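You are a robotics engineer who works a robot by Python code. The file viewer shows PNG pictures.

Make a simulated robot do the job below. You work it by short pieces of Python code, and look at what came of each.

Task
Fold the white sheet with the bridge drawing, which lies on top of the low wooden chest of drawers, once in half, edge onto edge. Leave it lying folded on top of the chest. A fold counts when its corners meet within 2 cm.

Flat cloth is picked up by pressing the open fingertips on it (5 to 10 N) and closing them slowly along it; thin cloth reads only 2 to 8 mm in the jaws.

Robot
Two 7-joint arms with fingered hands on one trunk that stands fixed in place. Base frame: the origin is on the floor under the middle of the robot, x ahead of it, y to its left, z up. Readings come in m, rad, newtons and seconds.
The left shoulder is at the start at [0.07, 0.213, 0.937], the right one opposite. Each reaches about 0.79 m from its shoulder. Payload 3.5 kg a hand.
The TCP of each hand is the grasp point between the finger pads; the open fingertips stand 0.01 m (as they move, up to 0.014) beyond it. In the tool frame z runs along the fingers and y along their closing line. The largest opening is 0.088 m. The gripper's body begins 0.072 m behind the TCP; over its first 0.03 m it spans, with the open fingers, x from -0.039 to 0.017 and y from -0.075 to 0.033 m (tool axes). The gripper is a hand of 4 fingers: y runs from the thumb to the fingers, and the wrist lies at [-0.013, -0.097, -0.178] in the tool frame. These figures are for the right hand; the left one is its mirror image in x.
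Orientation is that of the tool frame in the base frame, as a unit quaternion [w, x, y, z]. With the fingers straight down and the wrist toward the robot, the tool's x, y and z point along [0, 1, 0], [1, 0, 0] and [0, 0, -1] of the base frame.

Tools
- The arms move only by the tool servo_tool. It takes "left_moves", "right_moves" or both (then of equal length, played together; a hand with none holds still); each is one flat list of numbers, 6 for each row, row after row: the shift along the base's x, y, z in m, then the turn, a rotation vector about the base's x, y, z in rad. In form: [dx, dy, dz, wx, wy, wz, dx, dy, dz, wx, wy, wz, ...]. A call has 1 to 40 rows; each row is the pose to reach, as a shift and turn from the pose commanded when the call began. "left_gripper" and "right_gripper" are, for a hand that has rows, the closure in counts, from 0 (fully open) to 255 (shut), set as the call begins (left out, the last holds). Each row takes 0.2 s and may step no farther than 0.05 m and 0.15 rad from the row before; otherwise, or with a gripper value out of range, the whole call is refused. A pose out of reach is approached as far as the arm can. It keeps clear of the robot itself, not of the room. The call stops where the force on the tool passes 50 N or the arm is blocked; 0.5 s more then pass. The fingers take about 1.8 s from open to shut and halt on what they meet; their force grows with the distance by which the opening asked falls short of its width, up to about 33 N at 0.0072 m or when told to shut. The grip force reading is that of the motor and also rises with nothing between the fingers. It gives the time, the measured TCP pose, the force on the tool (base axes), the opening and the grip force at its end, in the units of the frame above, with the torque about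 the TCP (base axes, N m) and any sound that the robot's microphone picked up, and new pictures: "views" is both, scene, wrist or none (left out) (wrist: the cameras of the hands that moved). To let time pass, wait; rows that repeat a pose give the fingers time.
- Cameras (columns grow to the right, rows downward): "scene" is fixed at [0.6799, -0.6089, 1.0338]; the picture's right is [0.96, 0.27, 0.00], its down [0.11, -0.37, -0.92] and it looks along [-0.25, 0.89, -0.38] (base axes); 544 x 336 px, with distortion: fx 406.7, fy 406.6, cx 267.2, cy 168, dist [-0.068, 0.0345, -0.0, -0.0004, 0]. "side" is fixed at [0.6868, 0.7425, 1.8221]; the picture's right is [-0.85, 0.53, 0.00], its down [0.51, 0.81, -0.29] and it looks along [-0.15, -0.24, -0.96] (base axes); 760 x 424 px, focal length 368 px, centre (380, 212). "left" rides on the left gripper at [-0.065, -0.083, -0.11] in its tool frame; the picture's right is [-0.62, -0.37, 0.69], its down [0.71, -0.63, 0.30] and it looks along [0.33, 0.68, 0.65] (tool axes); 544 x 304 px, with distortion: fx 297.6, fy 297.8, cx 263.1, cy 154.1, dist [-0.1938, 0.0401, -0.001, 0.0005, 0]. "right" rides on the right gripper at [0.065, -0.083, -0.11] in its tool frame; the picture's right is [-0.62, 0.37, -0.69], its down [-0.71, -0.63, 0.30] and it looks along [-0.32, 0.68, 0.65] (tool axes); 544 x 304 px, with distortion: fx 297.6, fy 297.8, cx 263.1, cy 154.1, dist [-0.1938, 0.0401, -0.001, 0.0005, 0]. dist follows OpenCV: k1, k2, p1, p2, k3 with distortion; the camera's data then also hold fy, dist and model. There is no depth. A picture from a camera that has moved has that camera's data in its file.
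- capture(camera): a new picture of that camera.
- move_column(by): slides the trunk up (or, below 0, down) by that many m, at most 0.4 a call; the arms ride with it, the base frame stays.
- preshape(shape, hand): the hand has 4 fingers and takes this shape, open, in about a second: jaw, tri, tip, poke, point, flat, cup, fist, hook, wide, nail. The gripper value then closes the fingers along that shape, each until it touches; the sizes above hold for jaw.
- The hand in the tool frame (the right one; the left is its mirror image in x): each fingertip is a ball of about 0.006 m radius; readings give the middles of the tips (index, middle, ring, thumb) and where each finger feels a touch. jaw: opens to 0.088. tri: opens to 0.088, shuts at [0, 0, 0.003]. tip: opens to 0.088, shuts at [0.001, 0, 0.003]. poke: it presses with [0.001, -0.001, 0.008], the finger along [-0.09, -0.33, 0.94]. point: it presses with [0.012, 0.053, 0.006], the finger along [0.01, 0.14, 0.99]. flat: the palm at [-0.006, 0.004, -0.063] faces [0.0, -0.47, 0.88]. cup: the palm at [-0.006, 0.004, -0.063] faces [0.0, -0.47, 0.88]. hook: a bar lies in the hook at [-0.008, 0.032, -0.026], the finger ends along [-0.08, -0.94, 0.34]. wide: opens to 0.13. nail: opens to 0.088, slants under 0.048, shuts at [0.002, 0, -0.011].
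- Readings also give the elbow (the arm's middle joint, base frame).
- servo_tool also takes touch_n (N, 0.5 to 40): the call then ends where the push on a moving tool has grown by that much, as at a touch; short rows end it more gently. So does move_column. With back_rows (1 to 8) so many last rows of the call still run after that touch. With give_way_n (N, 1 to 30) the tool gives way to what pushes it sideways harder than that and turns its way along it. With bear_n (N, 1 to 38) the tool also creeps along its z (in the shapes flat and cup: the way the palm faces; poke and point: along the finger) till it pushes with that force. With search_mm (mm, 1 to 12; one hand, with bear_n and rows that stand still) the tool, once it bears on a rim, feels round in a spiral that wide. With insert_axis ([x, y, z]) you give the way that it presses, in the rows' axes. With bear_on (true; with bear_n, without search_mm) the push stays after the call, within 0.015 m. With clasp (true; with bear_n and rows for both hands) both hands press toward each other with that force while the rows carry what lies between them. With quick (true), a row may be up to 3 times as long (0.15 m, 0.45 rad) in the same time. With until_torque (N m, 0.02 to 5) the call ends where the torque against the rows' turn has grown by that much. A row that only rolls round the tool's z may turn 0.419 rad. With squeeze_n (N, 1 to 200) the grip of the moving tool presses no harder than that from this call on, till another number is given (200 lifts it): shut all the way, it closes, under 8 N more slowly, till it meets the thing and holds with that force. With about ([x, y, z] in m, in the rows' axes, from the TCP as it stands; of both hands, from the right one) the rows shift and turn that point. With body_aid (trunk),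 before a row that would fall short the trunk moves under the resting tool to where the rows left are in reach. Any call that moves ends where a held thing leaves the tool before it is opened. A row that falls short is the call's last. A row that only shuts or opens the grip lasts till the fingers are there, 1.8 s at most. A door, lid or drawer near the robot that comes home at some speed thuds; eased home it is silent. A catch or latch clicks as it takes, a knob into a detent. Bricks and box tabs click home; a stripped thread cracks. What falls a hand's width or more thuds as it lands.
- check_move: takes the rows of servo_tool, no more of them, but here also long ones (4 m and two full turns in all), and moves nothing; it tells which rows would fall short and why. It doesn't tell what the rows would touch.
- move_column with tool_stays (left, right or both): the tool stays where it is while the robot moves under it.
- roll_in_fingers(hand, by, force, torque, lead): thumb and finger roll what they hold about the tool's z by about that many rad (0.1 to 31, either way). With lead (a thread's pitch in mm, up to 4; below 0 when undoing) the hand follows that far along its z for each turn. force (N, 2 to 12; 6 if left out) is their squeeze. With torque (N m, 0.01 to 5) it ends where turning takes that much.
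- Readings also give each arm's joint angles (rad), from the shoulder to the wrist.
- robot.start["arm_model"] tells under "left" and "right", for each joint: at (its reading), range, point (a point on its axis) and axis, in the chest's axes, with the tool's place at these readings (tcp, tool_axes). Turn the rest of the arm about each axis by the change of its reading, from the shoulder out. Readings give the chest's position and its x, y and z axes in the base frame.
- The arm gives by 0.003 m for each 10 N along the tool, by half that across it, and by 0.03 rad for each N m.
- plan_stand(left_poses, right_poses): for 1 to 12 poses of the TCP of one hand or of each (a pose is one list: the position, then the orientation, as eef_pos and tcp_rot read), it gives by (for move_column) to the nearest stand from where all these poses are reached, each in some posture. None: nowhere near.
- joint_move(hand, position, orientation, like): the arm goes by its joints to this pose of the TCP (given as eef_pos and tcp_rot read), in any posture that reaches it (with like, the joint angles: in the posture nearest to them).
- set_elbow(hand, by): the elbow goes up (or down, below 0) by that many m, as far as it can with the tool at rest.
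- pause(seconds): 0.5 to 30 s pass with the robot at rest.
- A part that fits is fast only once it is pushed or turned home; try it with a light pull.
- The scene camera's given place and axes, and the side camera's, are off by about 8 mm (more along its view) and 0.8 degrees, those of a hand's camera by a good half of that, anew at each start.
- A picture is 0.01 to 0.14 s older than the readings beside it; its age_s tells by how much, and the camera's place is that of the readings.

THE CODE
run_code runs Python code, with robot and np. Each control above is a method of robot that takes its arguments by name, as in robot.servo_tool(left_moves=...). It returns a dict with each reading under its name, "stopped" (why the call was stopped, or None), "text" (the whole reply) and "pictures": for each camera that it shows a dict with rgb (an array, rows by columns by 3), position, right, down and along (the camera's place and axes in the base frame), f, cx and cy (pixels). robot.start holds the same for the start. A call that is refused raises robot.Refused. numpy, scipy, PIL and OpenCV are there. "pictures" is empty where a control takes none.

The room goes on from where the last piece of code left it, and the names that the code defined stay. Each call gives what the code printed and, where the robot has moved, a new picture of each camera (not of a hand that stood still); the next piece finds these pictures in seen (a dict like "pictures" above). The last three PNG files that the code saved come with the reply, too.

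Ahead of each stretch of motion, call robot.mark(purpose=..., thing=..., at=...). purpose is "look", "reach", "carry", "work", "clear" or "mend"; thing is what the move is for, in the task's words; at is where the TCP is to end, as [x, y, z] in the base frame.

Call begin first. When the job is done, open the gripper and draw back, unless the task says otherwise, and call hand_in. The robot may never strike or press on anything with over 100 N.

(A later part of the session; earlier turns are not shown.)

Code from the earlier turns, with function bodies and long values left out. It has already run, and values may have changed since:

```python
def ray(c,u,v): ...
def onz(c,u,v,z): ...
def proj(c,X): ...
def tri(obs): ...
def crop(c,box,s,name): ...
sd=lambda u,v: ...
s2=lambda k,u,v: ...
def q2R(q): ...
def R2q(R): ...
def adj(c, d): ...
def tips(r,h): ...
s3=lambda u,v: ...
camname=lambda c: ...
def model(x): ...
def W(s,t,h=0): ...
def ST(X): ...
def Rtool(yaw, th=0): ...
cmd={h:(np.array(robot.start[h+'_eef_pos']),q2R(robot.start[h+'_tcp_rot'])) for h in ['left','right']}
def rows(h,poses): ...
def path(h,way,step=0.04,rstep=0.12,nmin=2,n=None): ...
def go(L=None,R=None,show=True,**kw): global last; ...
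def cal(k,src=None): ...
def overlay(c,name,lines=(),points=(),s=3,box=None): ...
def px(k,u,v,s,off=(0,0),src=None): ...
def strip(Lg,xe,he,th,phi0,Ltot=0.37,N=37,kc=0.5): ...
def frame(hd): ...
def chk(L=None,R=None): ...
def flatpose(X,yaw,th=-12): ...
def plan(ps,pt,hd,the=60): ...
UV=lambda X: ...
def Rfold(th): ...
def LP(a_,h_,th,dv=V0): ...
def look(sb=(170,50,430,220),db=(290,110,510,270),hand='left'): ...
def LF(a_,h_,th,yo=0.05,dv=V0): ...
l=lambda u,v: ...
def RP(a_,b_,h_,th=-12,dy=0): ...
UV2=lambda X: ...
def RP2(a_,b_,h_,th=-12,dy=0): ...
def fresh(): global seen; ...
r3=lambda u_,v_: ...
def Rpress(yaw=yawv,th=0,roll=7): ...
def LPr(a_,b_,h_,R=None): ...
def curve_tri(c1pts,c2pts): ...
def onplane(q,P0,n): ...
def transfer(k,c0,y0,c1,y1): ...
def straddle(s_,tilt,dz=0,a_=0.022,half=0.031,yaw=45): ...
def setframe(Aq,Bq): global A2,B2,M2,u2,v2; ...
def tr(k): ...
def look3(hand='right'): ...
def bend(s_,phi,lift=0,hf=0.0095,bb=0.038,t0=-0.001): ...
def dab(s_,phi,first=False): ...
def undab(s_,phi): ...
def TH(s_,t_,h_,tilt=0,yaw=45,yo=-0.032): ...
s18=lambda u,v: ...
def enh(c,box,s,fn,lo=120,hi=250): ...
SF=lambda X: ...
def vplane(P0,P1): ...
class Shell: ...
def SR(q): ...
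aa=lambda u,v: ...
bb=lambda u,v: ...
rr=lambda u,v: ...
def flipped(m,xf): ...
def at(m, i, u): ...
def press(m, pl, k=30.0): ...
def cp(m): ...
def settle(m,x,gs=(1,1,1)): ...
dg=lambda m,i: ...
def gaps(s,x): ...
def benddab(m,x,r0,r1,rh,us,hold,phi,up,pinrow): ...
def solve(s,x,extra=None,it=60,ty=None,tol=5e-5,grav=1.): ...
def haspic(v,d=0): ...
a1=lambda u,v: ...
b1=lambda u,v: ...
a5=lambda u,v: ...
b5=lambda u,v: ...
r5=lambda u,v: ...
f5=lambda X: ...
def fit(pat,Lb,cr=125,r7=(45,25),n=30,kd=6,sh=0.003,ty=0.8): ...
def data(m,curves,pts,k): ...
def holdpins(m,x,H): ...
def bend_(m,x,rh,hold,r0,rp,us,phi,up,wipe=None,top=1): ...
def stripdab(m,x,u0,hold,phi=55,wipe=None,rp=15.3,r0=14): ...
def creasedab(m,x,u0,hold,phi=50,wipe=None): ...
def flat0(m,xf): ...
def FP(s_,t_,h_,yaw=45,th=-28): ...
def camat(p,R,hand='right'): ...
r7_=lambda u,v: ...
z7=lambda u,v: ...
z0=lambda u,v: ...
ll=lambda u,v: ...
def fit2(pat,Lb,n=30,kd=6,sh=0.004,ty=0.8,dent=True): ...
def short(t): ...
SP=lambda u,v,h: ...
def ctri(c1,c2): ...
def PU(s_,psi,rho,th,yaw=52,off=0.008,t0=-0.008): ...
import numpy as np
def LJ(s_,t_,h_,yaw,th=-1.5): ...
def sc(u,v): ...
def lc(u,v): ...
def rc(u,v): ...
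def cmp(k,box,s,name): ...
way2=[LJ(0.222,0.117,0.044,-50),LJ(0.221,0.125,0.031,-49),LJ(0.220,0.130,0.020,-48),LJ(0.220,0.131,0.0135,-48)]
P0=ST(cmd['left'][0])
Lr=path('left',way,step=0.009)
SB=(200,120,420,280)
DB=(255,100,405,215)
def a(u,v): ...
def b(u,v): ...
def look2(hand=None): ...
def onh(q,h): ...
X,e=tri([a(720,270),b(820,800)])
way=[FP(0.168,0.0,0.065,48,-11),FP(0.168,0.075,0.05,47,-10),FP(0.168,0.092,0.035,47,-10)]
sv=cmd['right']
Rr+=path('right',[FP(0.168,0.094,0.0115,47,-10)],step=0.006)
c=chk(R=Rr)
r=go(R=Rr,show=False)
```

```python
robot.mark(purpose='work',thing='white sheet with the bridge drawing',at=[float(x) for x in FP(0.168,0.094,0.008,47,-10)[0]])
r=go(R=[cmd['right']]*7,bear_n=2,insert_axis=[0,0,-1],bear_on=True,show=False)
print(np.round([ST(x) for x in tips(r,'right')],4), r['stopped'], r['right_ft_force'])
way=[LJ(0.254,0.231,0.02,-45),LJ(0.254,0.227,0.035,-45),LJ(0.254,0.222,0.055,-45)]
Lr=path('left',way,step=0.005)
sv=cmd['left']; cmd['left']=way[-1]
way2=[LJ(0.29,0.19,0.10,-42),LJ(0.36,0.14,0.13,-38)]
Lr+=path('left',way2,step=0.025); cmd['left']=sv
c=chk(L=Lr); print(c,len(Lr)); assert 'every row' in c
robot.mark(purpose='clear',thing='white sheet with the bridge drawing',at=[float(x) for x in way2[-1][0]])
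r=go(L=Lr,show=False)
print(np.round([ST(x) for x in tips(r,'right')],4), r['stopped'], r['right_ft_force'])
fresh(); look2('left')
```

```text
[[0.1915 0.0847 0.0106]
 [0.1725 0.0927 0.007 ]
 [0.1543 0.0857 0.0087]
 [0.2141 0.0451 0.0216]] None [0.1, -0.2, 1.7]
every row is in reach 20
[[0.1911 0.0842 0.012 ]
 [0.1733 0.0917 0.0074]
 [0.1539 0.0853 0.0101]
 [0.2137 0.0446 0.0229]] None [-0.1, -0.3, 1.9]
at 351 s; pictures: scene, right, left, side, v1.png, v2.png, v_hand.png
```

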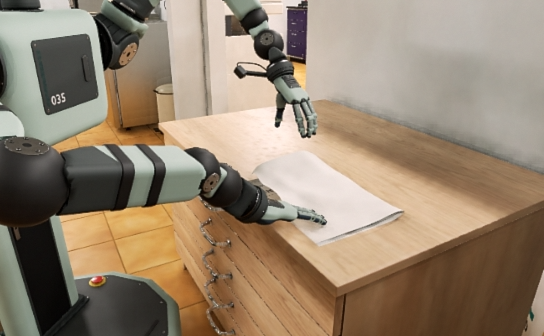

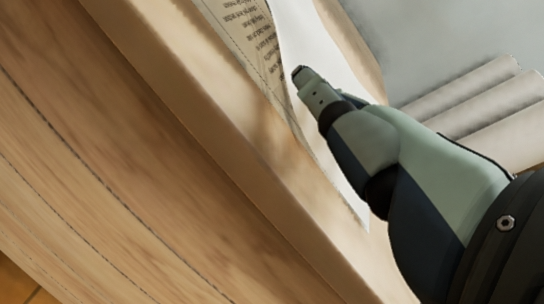

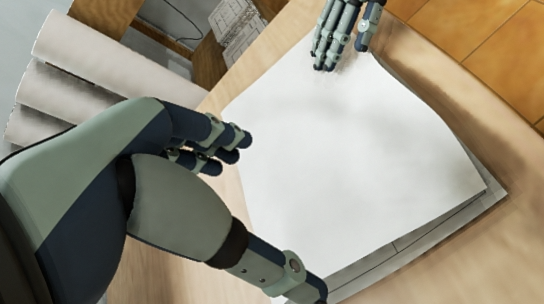

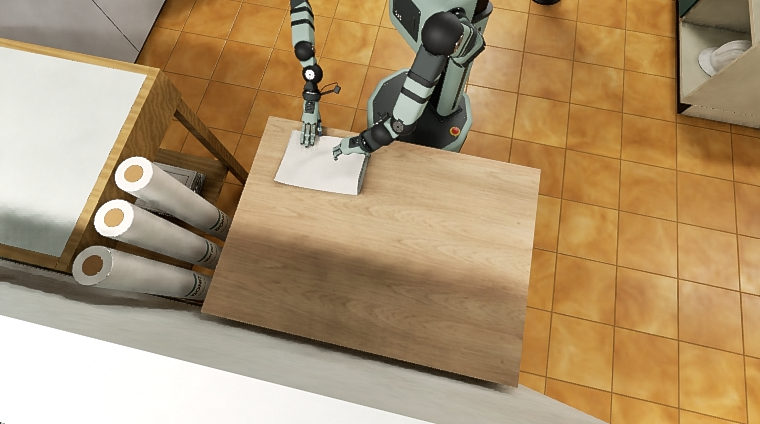

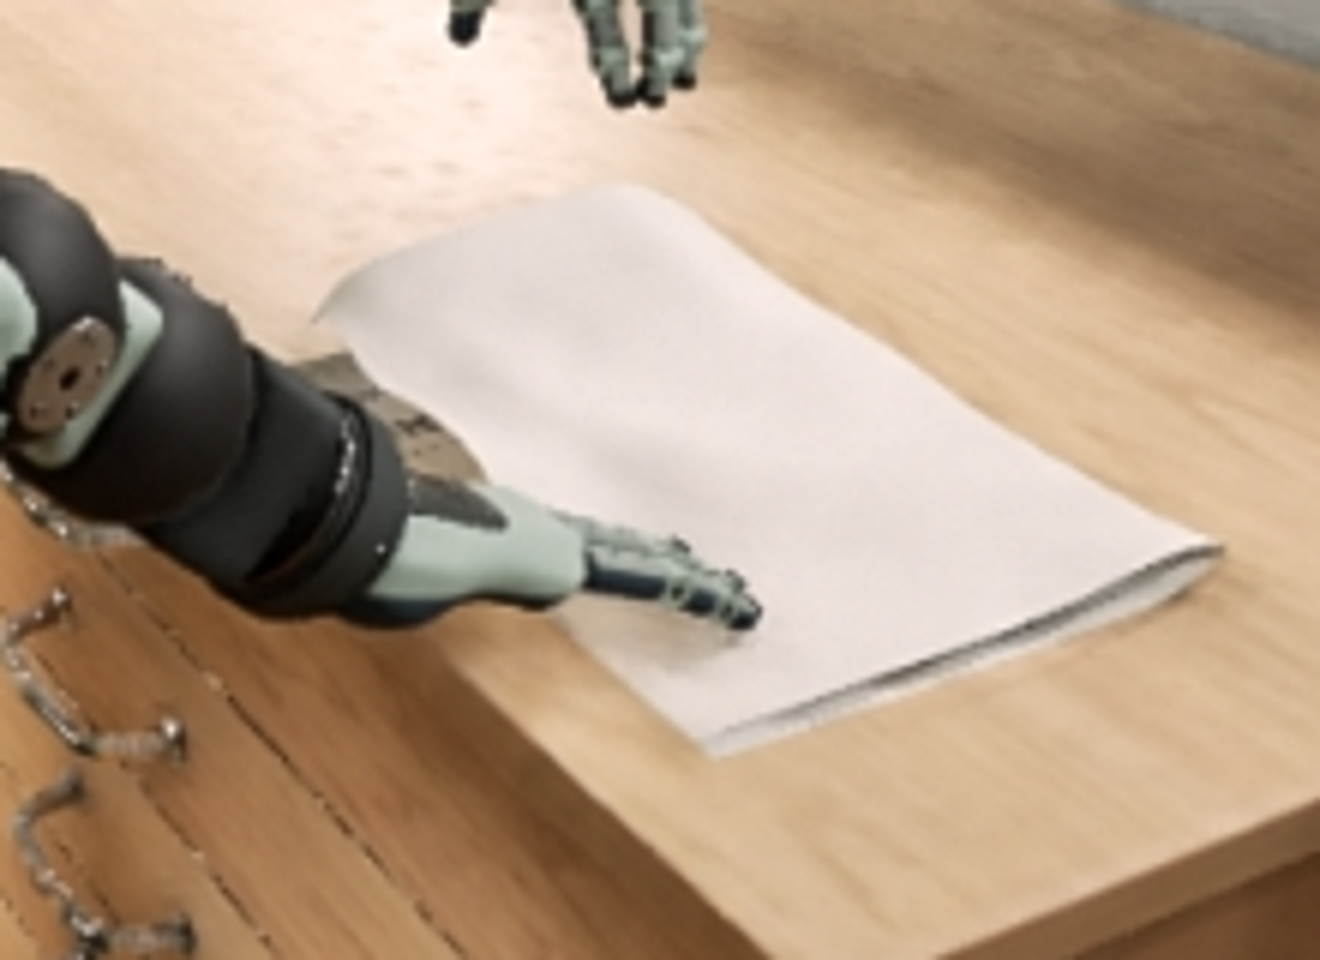

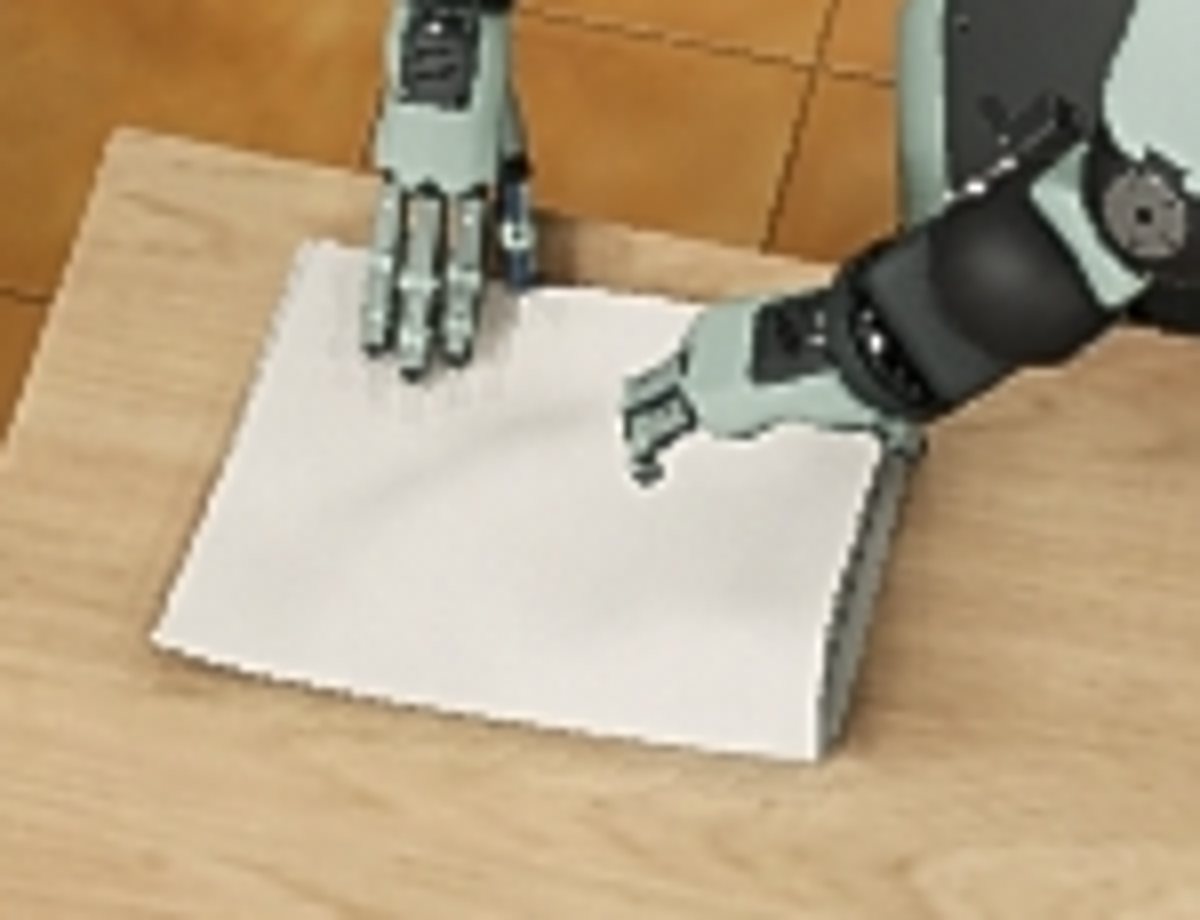

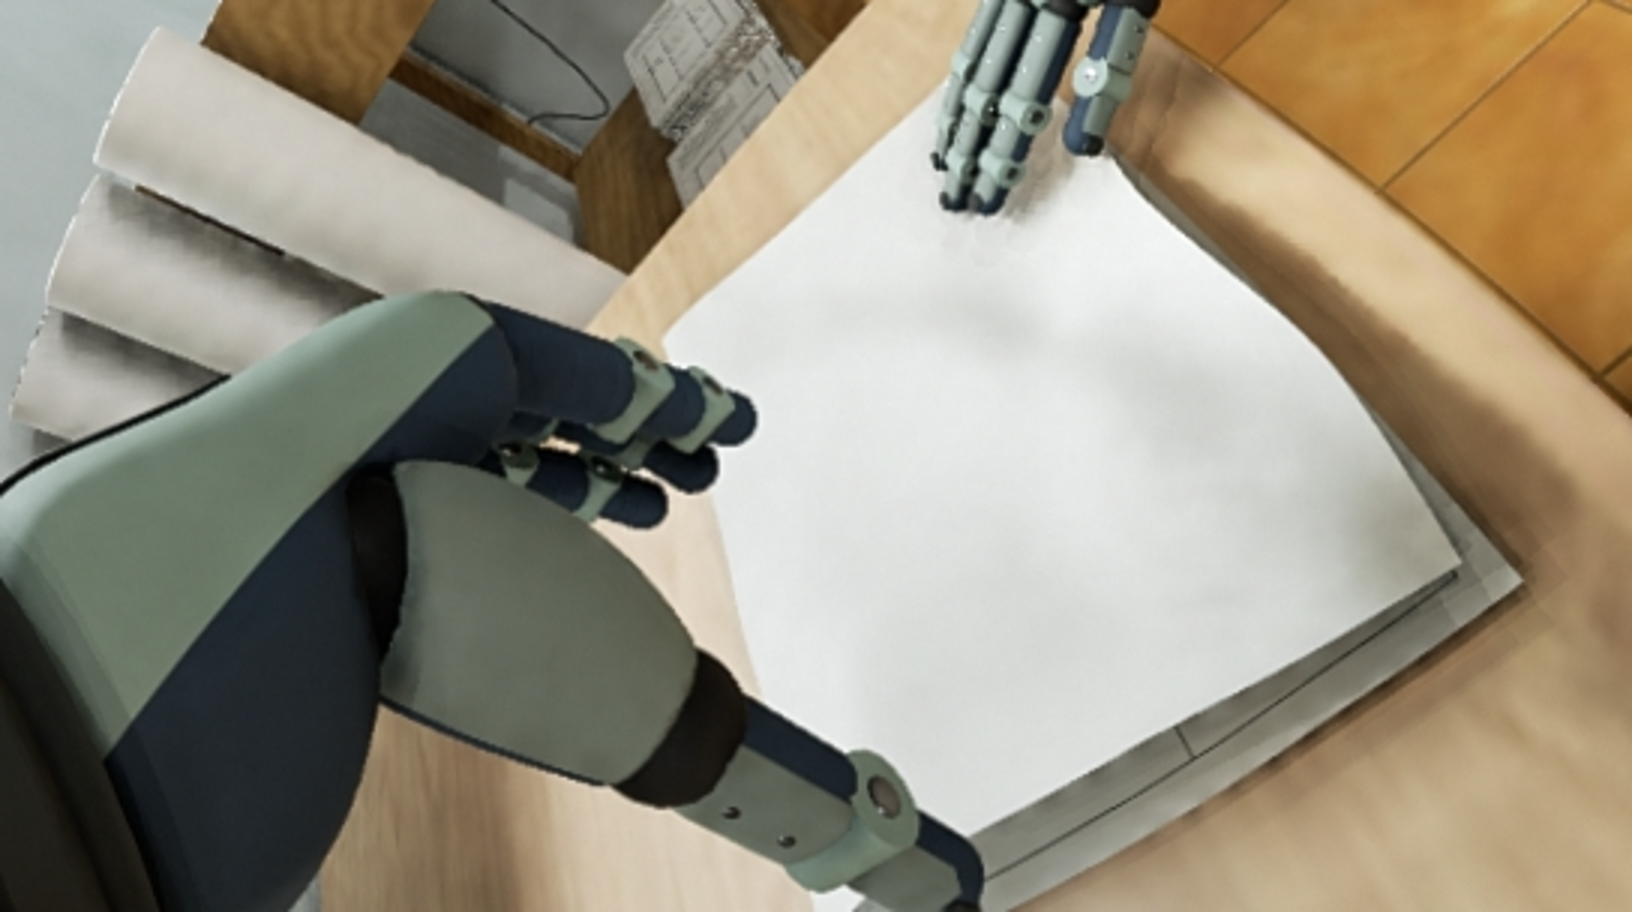

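```python
P0,R0=cmd['right']
print(ST(P0))
eS=W(1,0,0)-W(0,0,0); eT=W(0,1,0)-W(0,0,0); eZ=np.array([0,0,1.])
offs=[(0,0,0.0008),(-0.001,0,0.0015),(-0.0025,0,0.002),(-0.004,0,0.0025),(-0.005,0,0.003),(-0.005,0,0.004),(-0.005,0,0.005),(-0.005,0,0.007),(-0.005,0,0.009),(-0.005,0,0.012),(-0.005,0,0.016),(-0.005,0,0.022),(-0.005,-0.002,0.03),(-0.005,-0.01,0.042),(-0.005,-0.03,0.055),(-0.008,-0.06,0.068),(-0.012,-0.095,0.08),(-0.018,-0.13,0.088),(-0.022,-0.155,0.092)]
Rr=[(P0+eS*o[0]+eT*o[1]+eZ*o[2],R0) for o in offs]
c=chk(R=Rr); print(c,len(Rr)); assert 'every row' in c
robot.mark(purpose='clear',thing='white sheet with the bridge drawing',at=[float(x) for x in Rr[-1][0]])
r=go(R=Rr,show=False)
print(np.round([ST(x) for x in tips(r,'right')],4), r['stopped'], r['right_ft_force'])
fresh(); look2('left')
```

```text
[ 0.17819091  0.00707107 -0.0256    ]
every row is in reach 19
[[ 0.1709 -0.0703  0.1021]
 [ 0.1531 -0.0628  0.0976]
 [ 0.1337 -0.0692  0.1002]
 [ 0.1935 -0.1098  0.1131]] None [-0.4, 0.5, 0.3]
at 355 s; pictures: scene, right, side, v1.png, v2.png, v_hand.png
```

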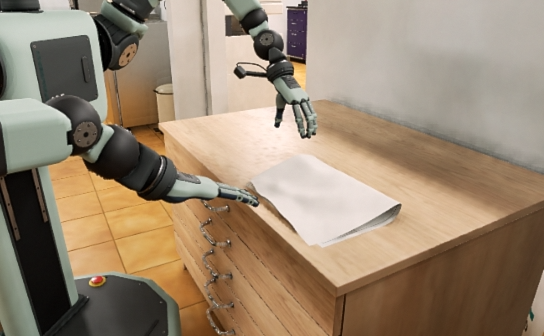

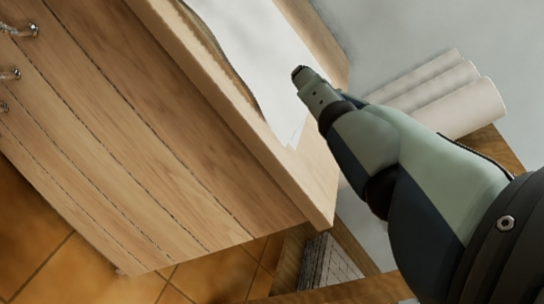

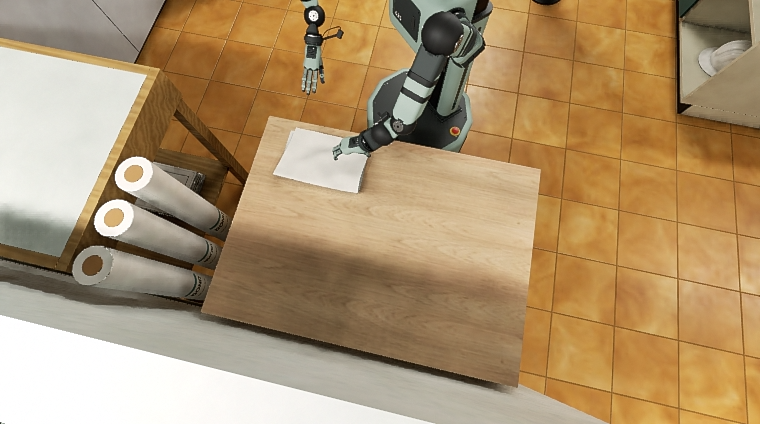

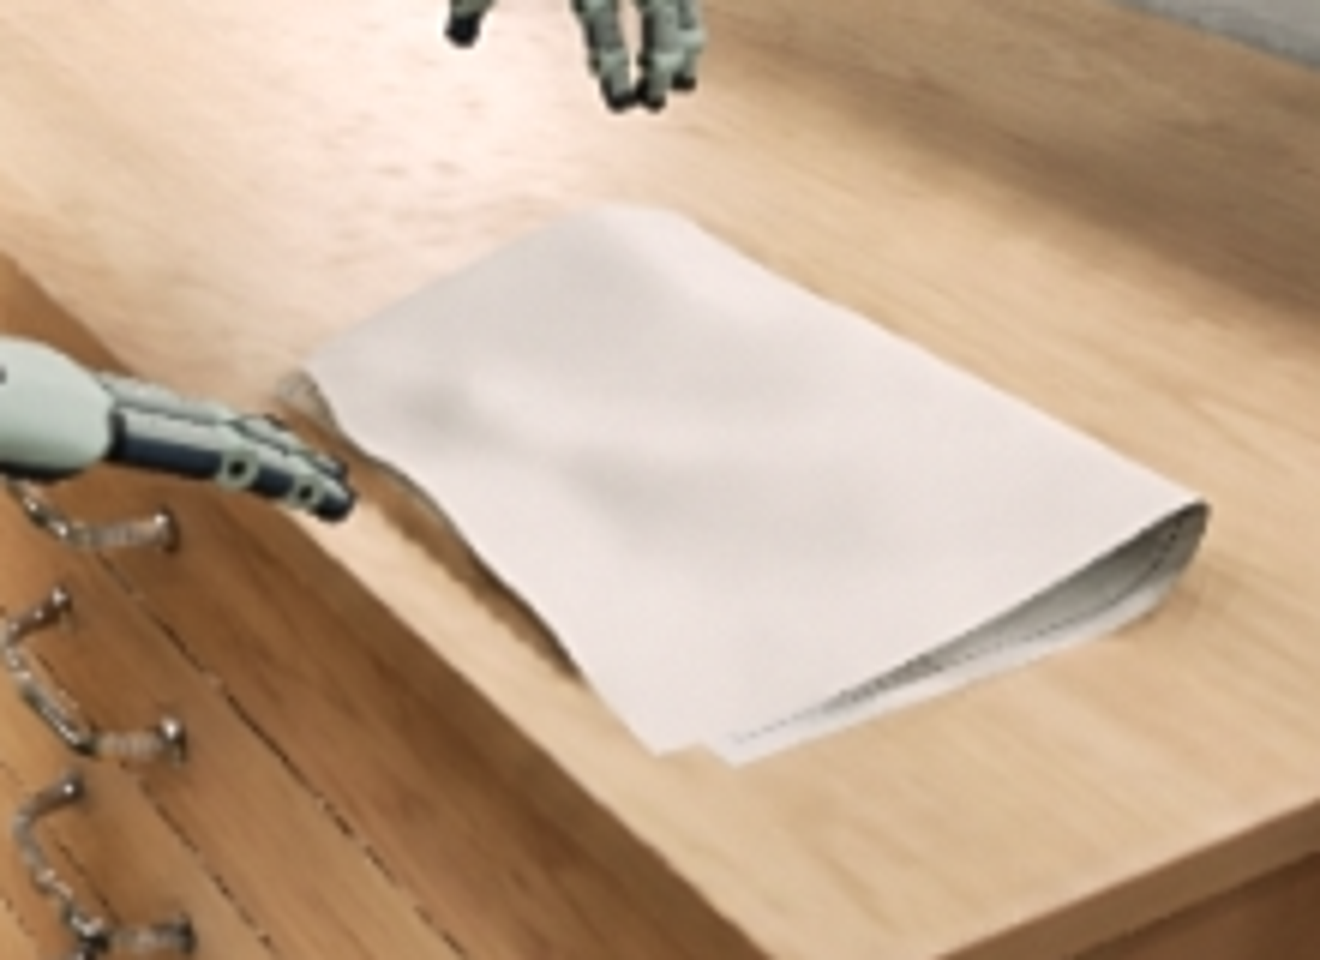

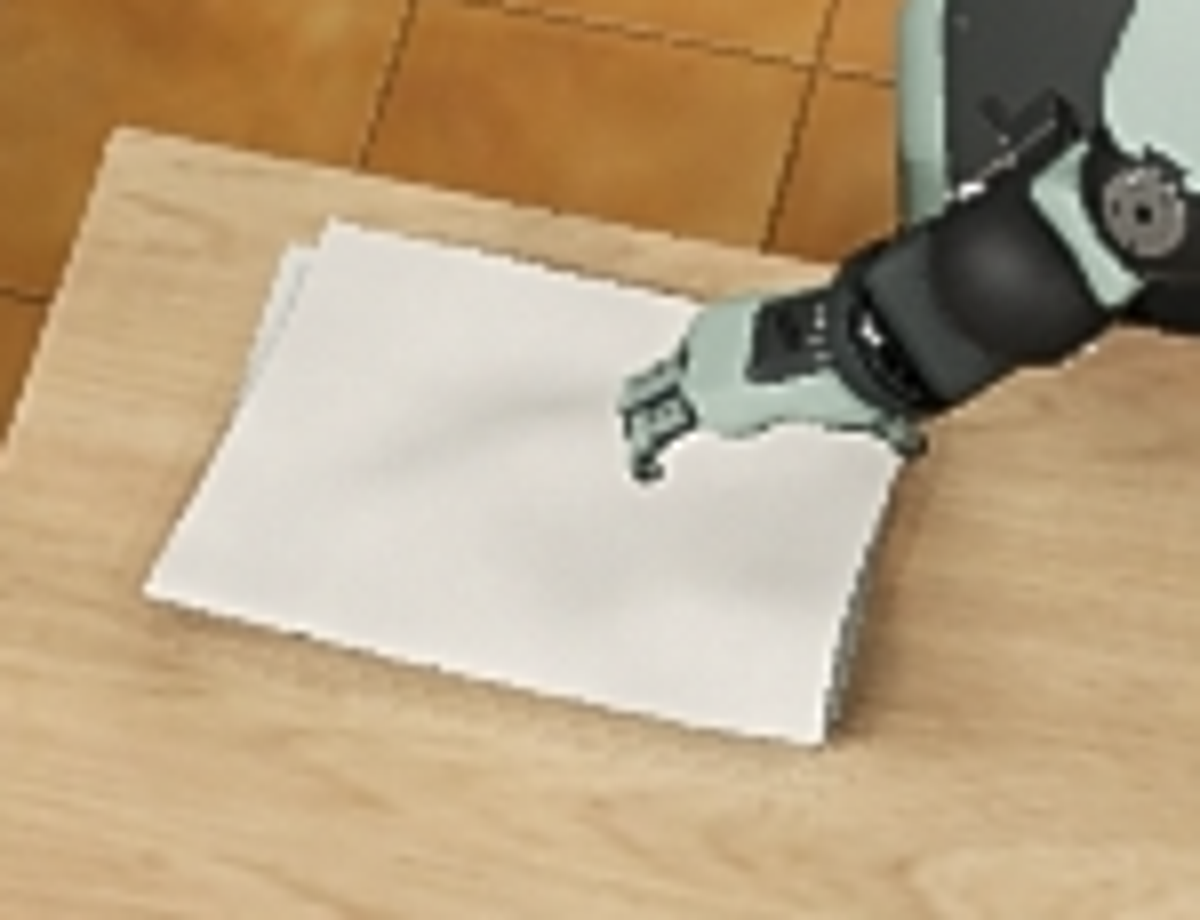

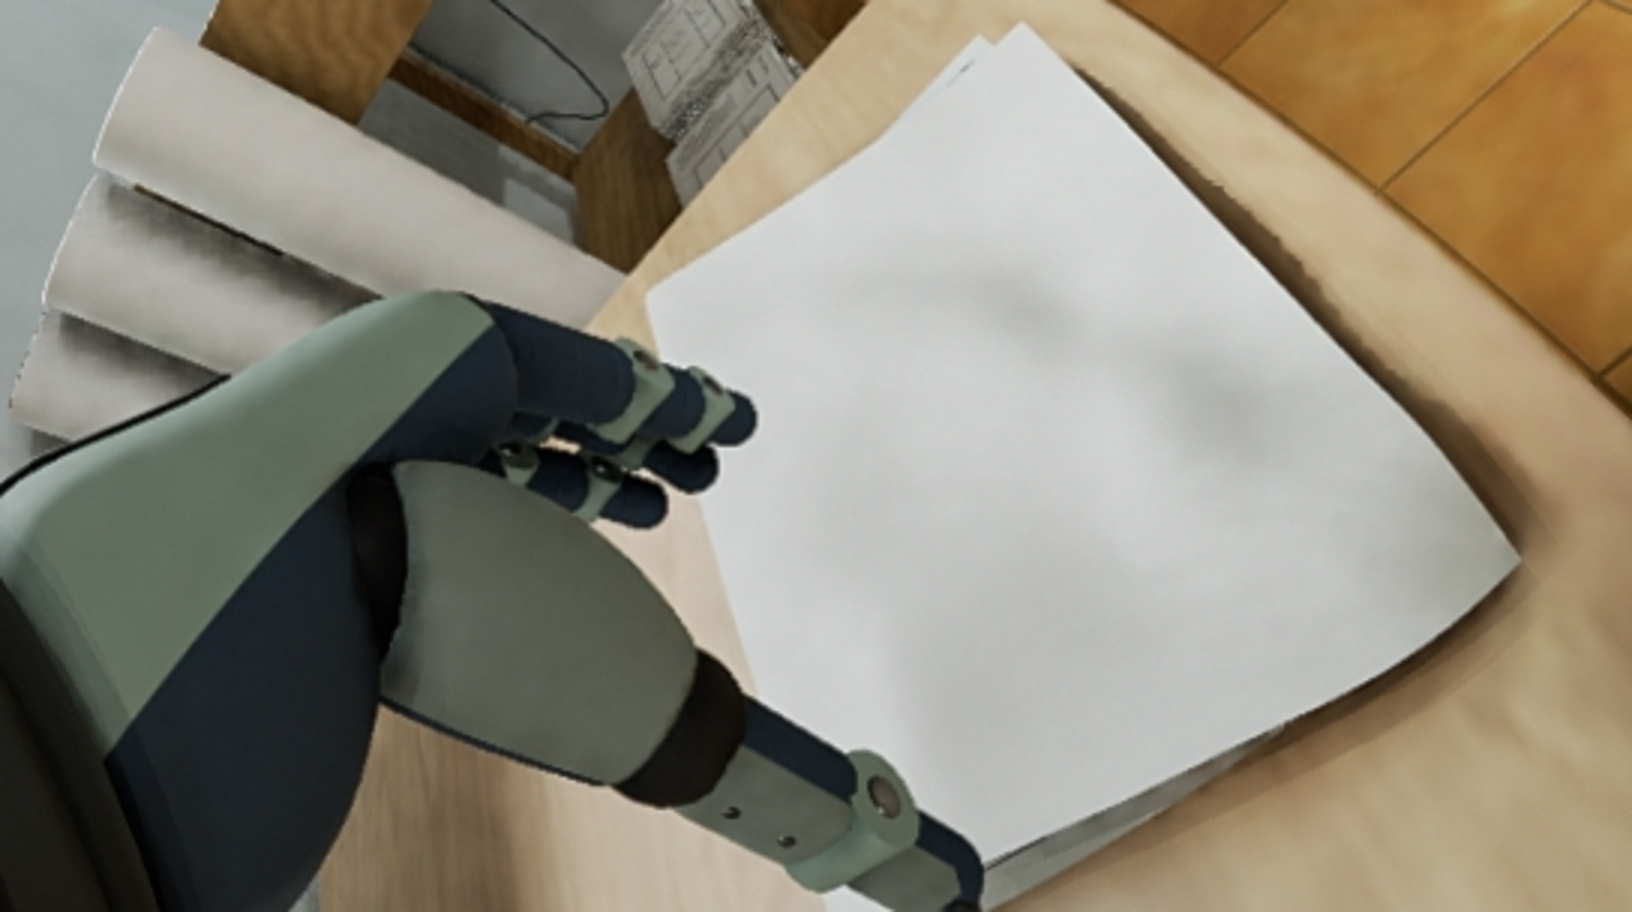

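```python
for n,o in [('B',[a(737,767),b(290,244)]),('C',[a(656,757),b(332,214)])]:
    X,e=tri(o); print(n,np.round(ST(X),4),np.round(e,4))
print('B',np.round(onh(a(737,767),0.001),4),'C',np.round(onh(a(656,757),0.002),4))
print('A',np.round(onh(a(272,390),0.001),4))
X,e=tri([a(298,368),l(1521,563)]); print('D',np.round(ST(X),4),e)
X,e=tri([a(656,757),l(1022,22)]); print('C via left',np.round(ST(X),4),e)
X,e=tri([a(737,767),l(980,35)]); print('B via left',np.round(ST(X),4),e)
crop(seen['scene'],(230,165,285,210),20,'c1.png')
crop(seen['scene'],(325,190,410,255),14,'c2.png')
crop(seen['right'],(160,0,330,170),6,'c3.png')
```

```text
B [ 0.0954  0.0427 -0.0001] [0.0007 0.0007]
C [0.1103 0.0242 0.0008] [0.0006 0.0006]
B [0.0936 0.0421 0.001 ] C [0.1084 0.0236 0.002 ]
A [0.3917 0.0382 0.001 ]
D [0.3915 0.0437 0.0091] [np.float64(0.0052), np.float64(0.0052)]
C via left [ 0.111   0.025  -0.0002] [np.float64(0.0004), np.float64(0.0004)]
B via left [0.0945 0.0412 0.    ] [np.float64(0.0015), np.float64(0.0015)]
at 355 s; pictures: c1.png, c2.png, c3.png
```

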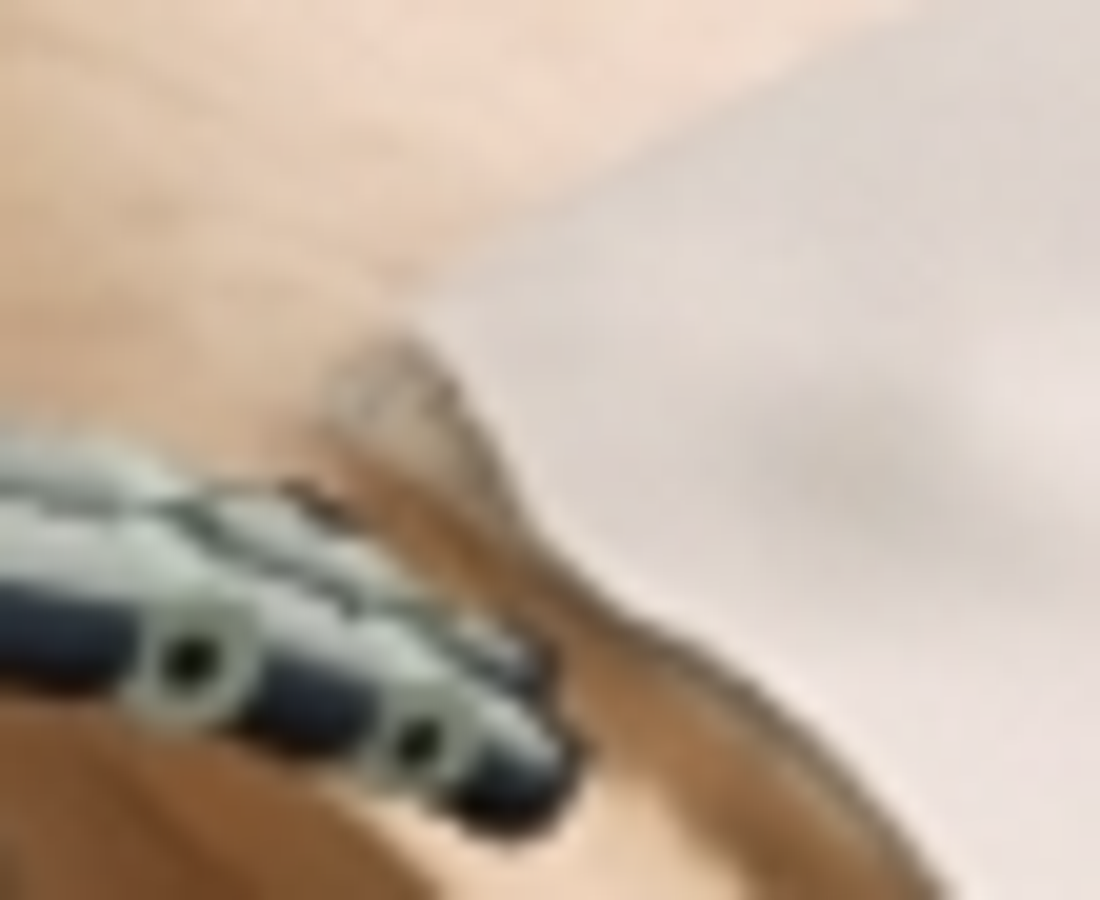

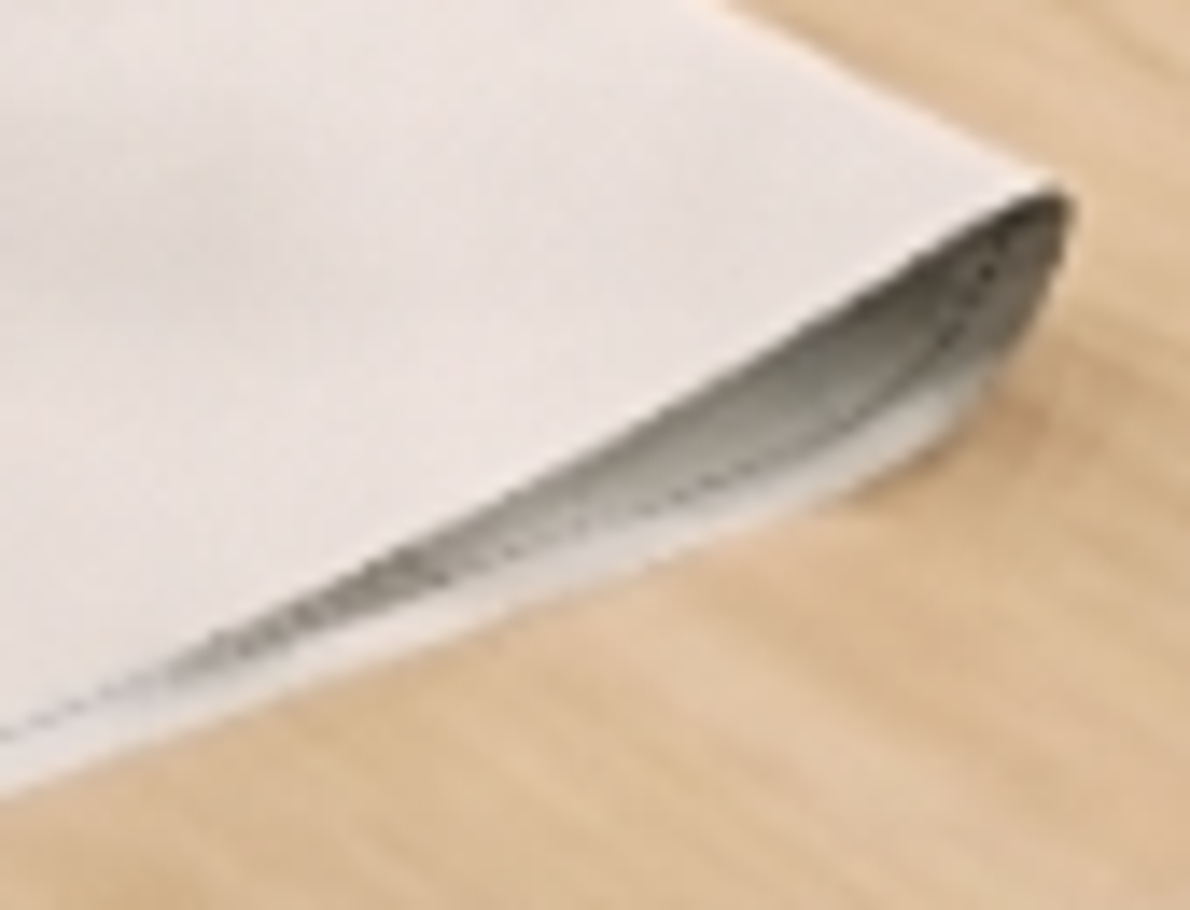

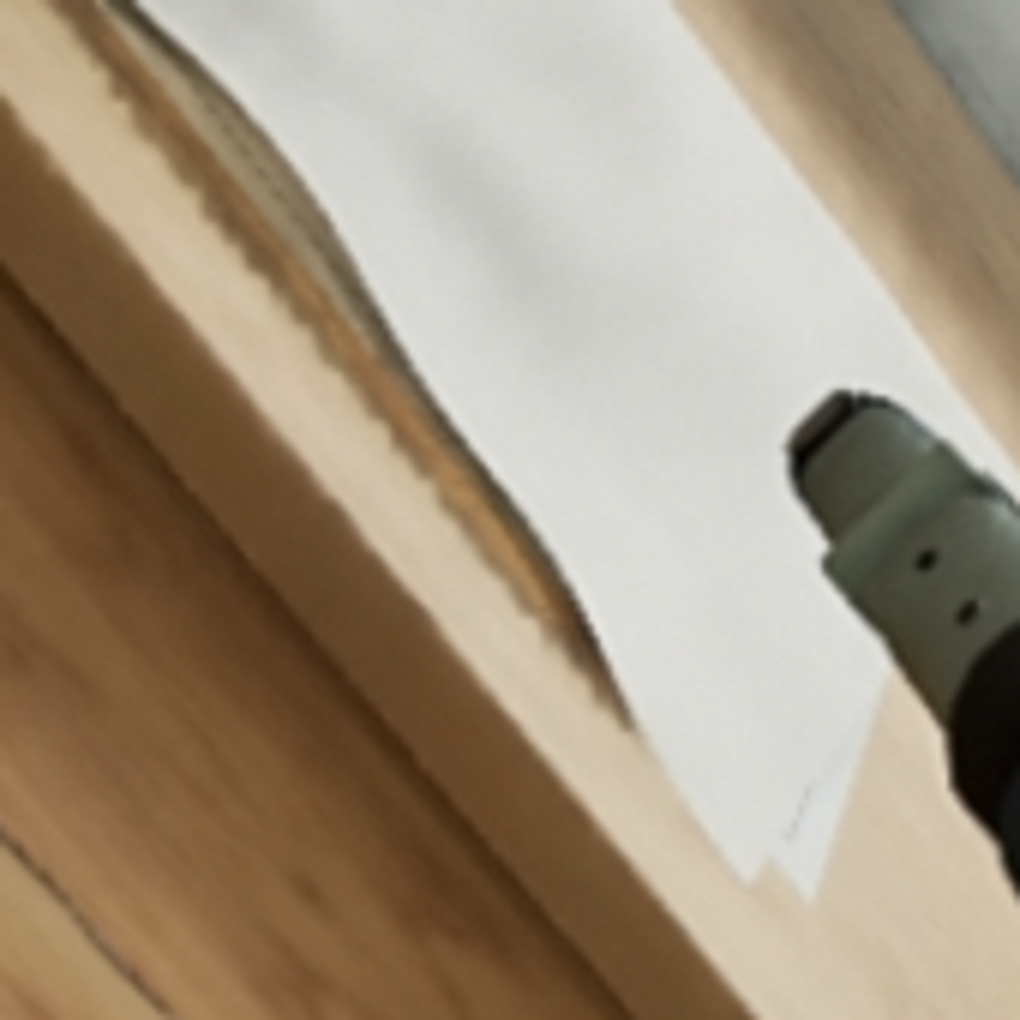

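```python
def s2(u,v): return px('scene',u,v,14,(325,190))
X,e=tri([s2(1072,192),b(143,594)]); apex=ST(X); print('apex',np.round(apex,4),e)
Bp=W(0.0950,0.0425,0)
pl=vplane(Bp,W(apex[0],apex[1],0)); 
low=[(0,800),(200,725),(400,650),(600,580),(720,540),(820,505),(900,470),(970,420),(1005,375),(1035,320),(1062,255),(1075,200)]
def hit(q,pl):
    try: return ST(onplane(q,*pl))
    except Exception as ex: return ST(onplane(q,Bp,pl))
P=np.array([ST(Bp)]+[hit(s2(*q),pl) for q in low])
d=np.diff(P,axis=0); L_=np.concatenate([[0],np.cumsum(np.linalg.norm(d,axis=1))])
for i in range(1,len(P)): print('low',np.round(P[i]*1000,1),'row %.2f'%(L_[i]/0.02625),'slope %.0f'%np.degrees(np.arctan2(d[i-1,2],d[i-1,1])))
Cp=W(0.1105,0.0245,0); pl2=vplane(Cp,W(apex[0],apex[1],0))
up=[(1075,200),(1040,186),(970,222),(900,265),(800,325),(700,385),(600,440),(500,495),(400,550),(300,605),(170,680)]
def hit2(q):
    try: return ST(onplane(q,*pl2))
    except Exception as ex: return ST(onplane(q,Cp,pl2))
P=np.array([hit2(s2(*q)) for q in up]+[ST(Cp)])
d=np.diff(P,axis=0); L_=np.concatenate([[0],np.cumsum(np.linalg.norm(d,axis=1))])
for i in range(1,len(P)): print('up',np.round(P[i]*1000,1),'row %.2f'%(8+L_[i]/0.02625),'slope %.0f'%np.degrees(np.arctan2(d[i-1,2],-d[i-1,1])))
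print(ctri([a(1195,497),a(1100,445),a(1000,390),a(900,338),a(800,285),a(700,222)],[b(143,594),b(250,622),b(400,655),b(550,690),b(700,722),b(822,745)]))
```

```text
apex [0.0972 0.2335 0.0365] [np.float64(0.0011), np.float64(0.0011)]
low [95.1 47.9 -0.3] row 0.21 slope -3
low [95.4 80.1  0.2] row 1.43 slope 1
low [ 95.8 113.6   0.8] row 2.71 slope 1
low [ 96.2 148.8   0.4] row 4.05 slope -1
low [ 96.5 170.8  -0.1] row 4.89 slope -1
low [ 96.7 189.5  -0.3] row 5.60 slope -1
low [ 96.9 204.6   0.7] row 6.18 slope 4
low [ 97.  217.5   4.9] row 6.70 slope 18
low [ 97.1 223.4  10.4] row 7.00 slope 43
low [ 97.2 228.   17.9] row 7.34 slope 59
low [ 97.2 231.6  27.2] row 7.72 slope 69
low [ 97.2 232.7  35.6] row 8.04 slope 83
up [ 97.7 225.7  39.4] row 8.31 slope 29
up [ 98.5 213.6  36.6] row 8.78 slope -13
up [ 99.2 201.7  32.8] row 9.26 slope -18
up [100.3 185.   27.5] row 9.93 slope -17
up [101.4 168.4  22.4] row 10.59 slope -17
up [102.4 152.   18.1] row 11.23 slope -15
up [103.4 135.9  13.8] row 11.87 slope -15
up [104.4 119.9   9.6] row 12.50 slope -15
up [105.4 104.2   5.4] row 13.12 slope -15
up [106.7  84.1  -0.5] row 13.92 slope -16
up [110.5  24.5   0. ] row 16.20 slope 1
[[105 234  35   0]
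 [151 236  33   0]
 [202 236  33   0]
 [258 237  31   0]
 [320 237  31   0]
 [388 238  34   0]]
at 355 s; pictures: none, as the robot has not moved
```

```python
way=[LJ(0.26,0.19,0.10,-42),LJ(0.17,0.218,0.072,-46),LJ(0.165,0.2205,0.056,-46)]
Lr=path('left',way,step=0.028)
sv=cmd['left']; cmd['left']=way[-1]
way2=[LJ(0.165,0.221,0.046,-46),LJ(0.165,0.229,0.036,-45.5),LJ(0.165,0.235,0.025,-45),LJ(0.165,0.2375,0.0135,-44.5)]
Lr+=path('left',way2,step=0.005); cmd['left']=sv
c=chk(L=Lr); print(c,len(Lr)); assert 'every row' in c
robot.mark(purpose='mend',thing='white sheet with the bridge drawing',at=[float(x) for x in way2[-1][0]])
r=go(L=Lr,show=False)
r=go(L=[cmd['left']]*7,bear_n=4.5,insert_axis=[0,0,-1],bear_on=True,show=False)
print(np.round([ST(x) for x in tips(r,'left')],4), r['stopped'], r['left_ft_force'])
fresh(); look2('left')
```

```text
every row is in reach 22
[[0.1169 0.2341 0.0091]
 [0.1155 0.2488 0.0077]
 [0.1141 0.2619 0.0112]
 [0.2181 0.238  0.0095]] None [-1.4, 0.3, 4.1]
at 363 s; pictures: scene, left, side, v1.png, v2.png, v_hand.png
```

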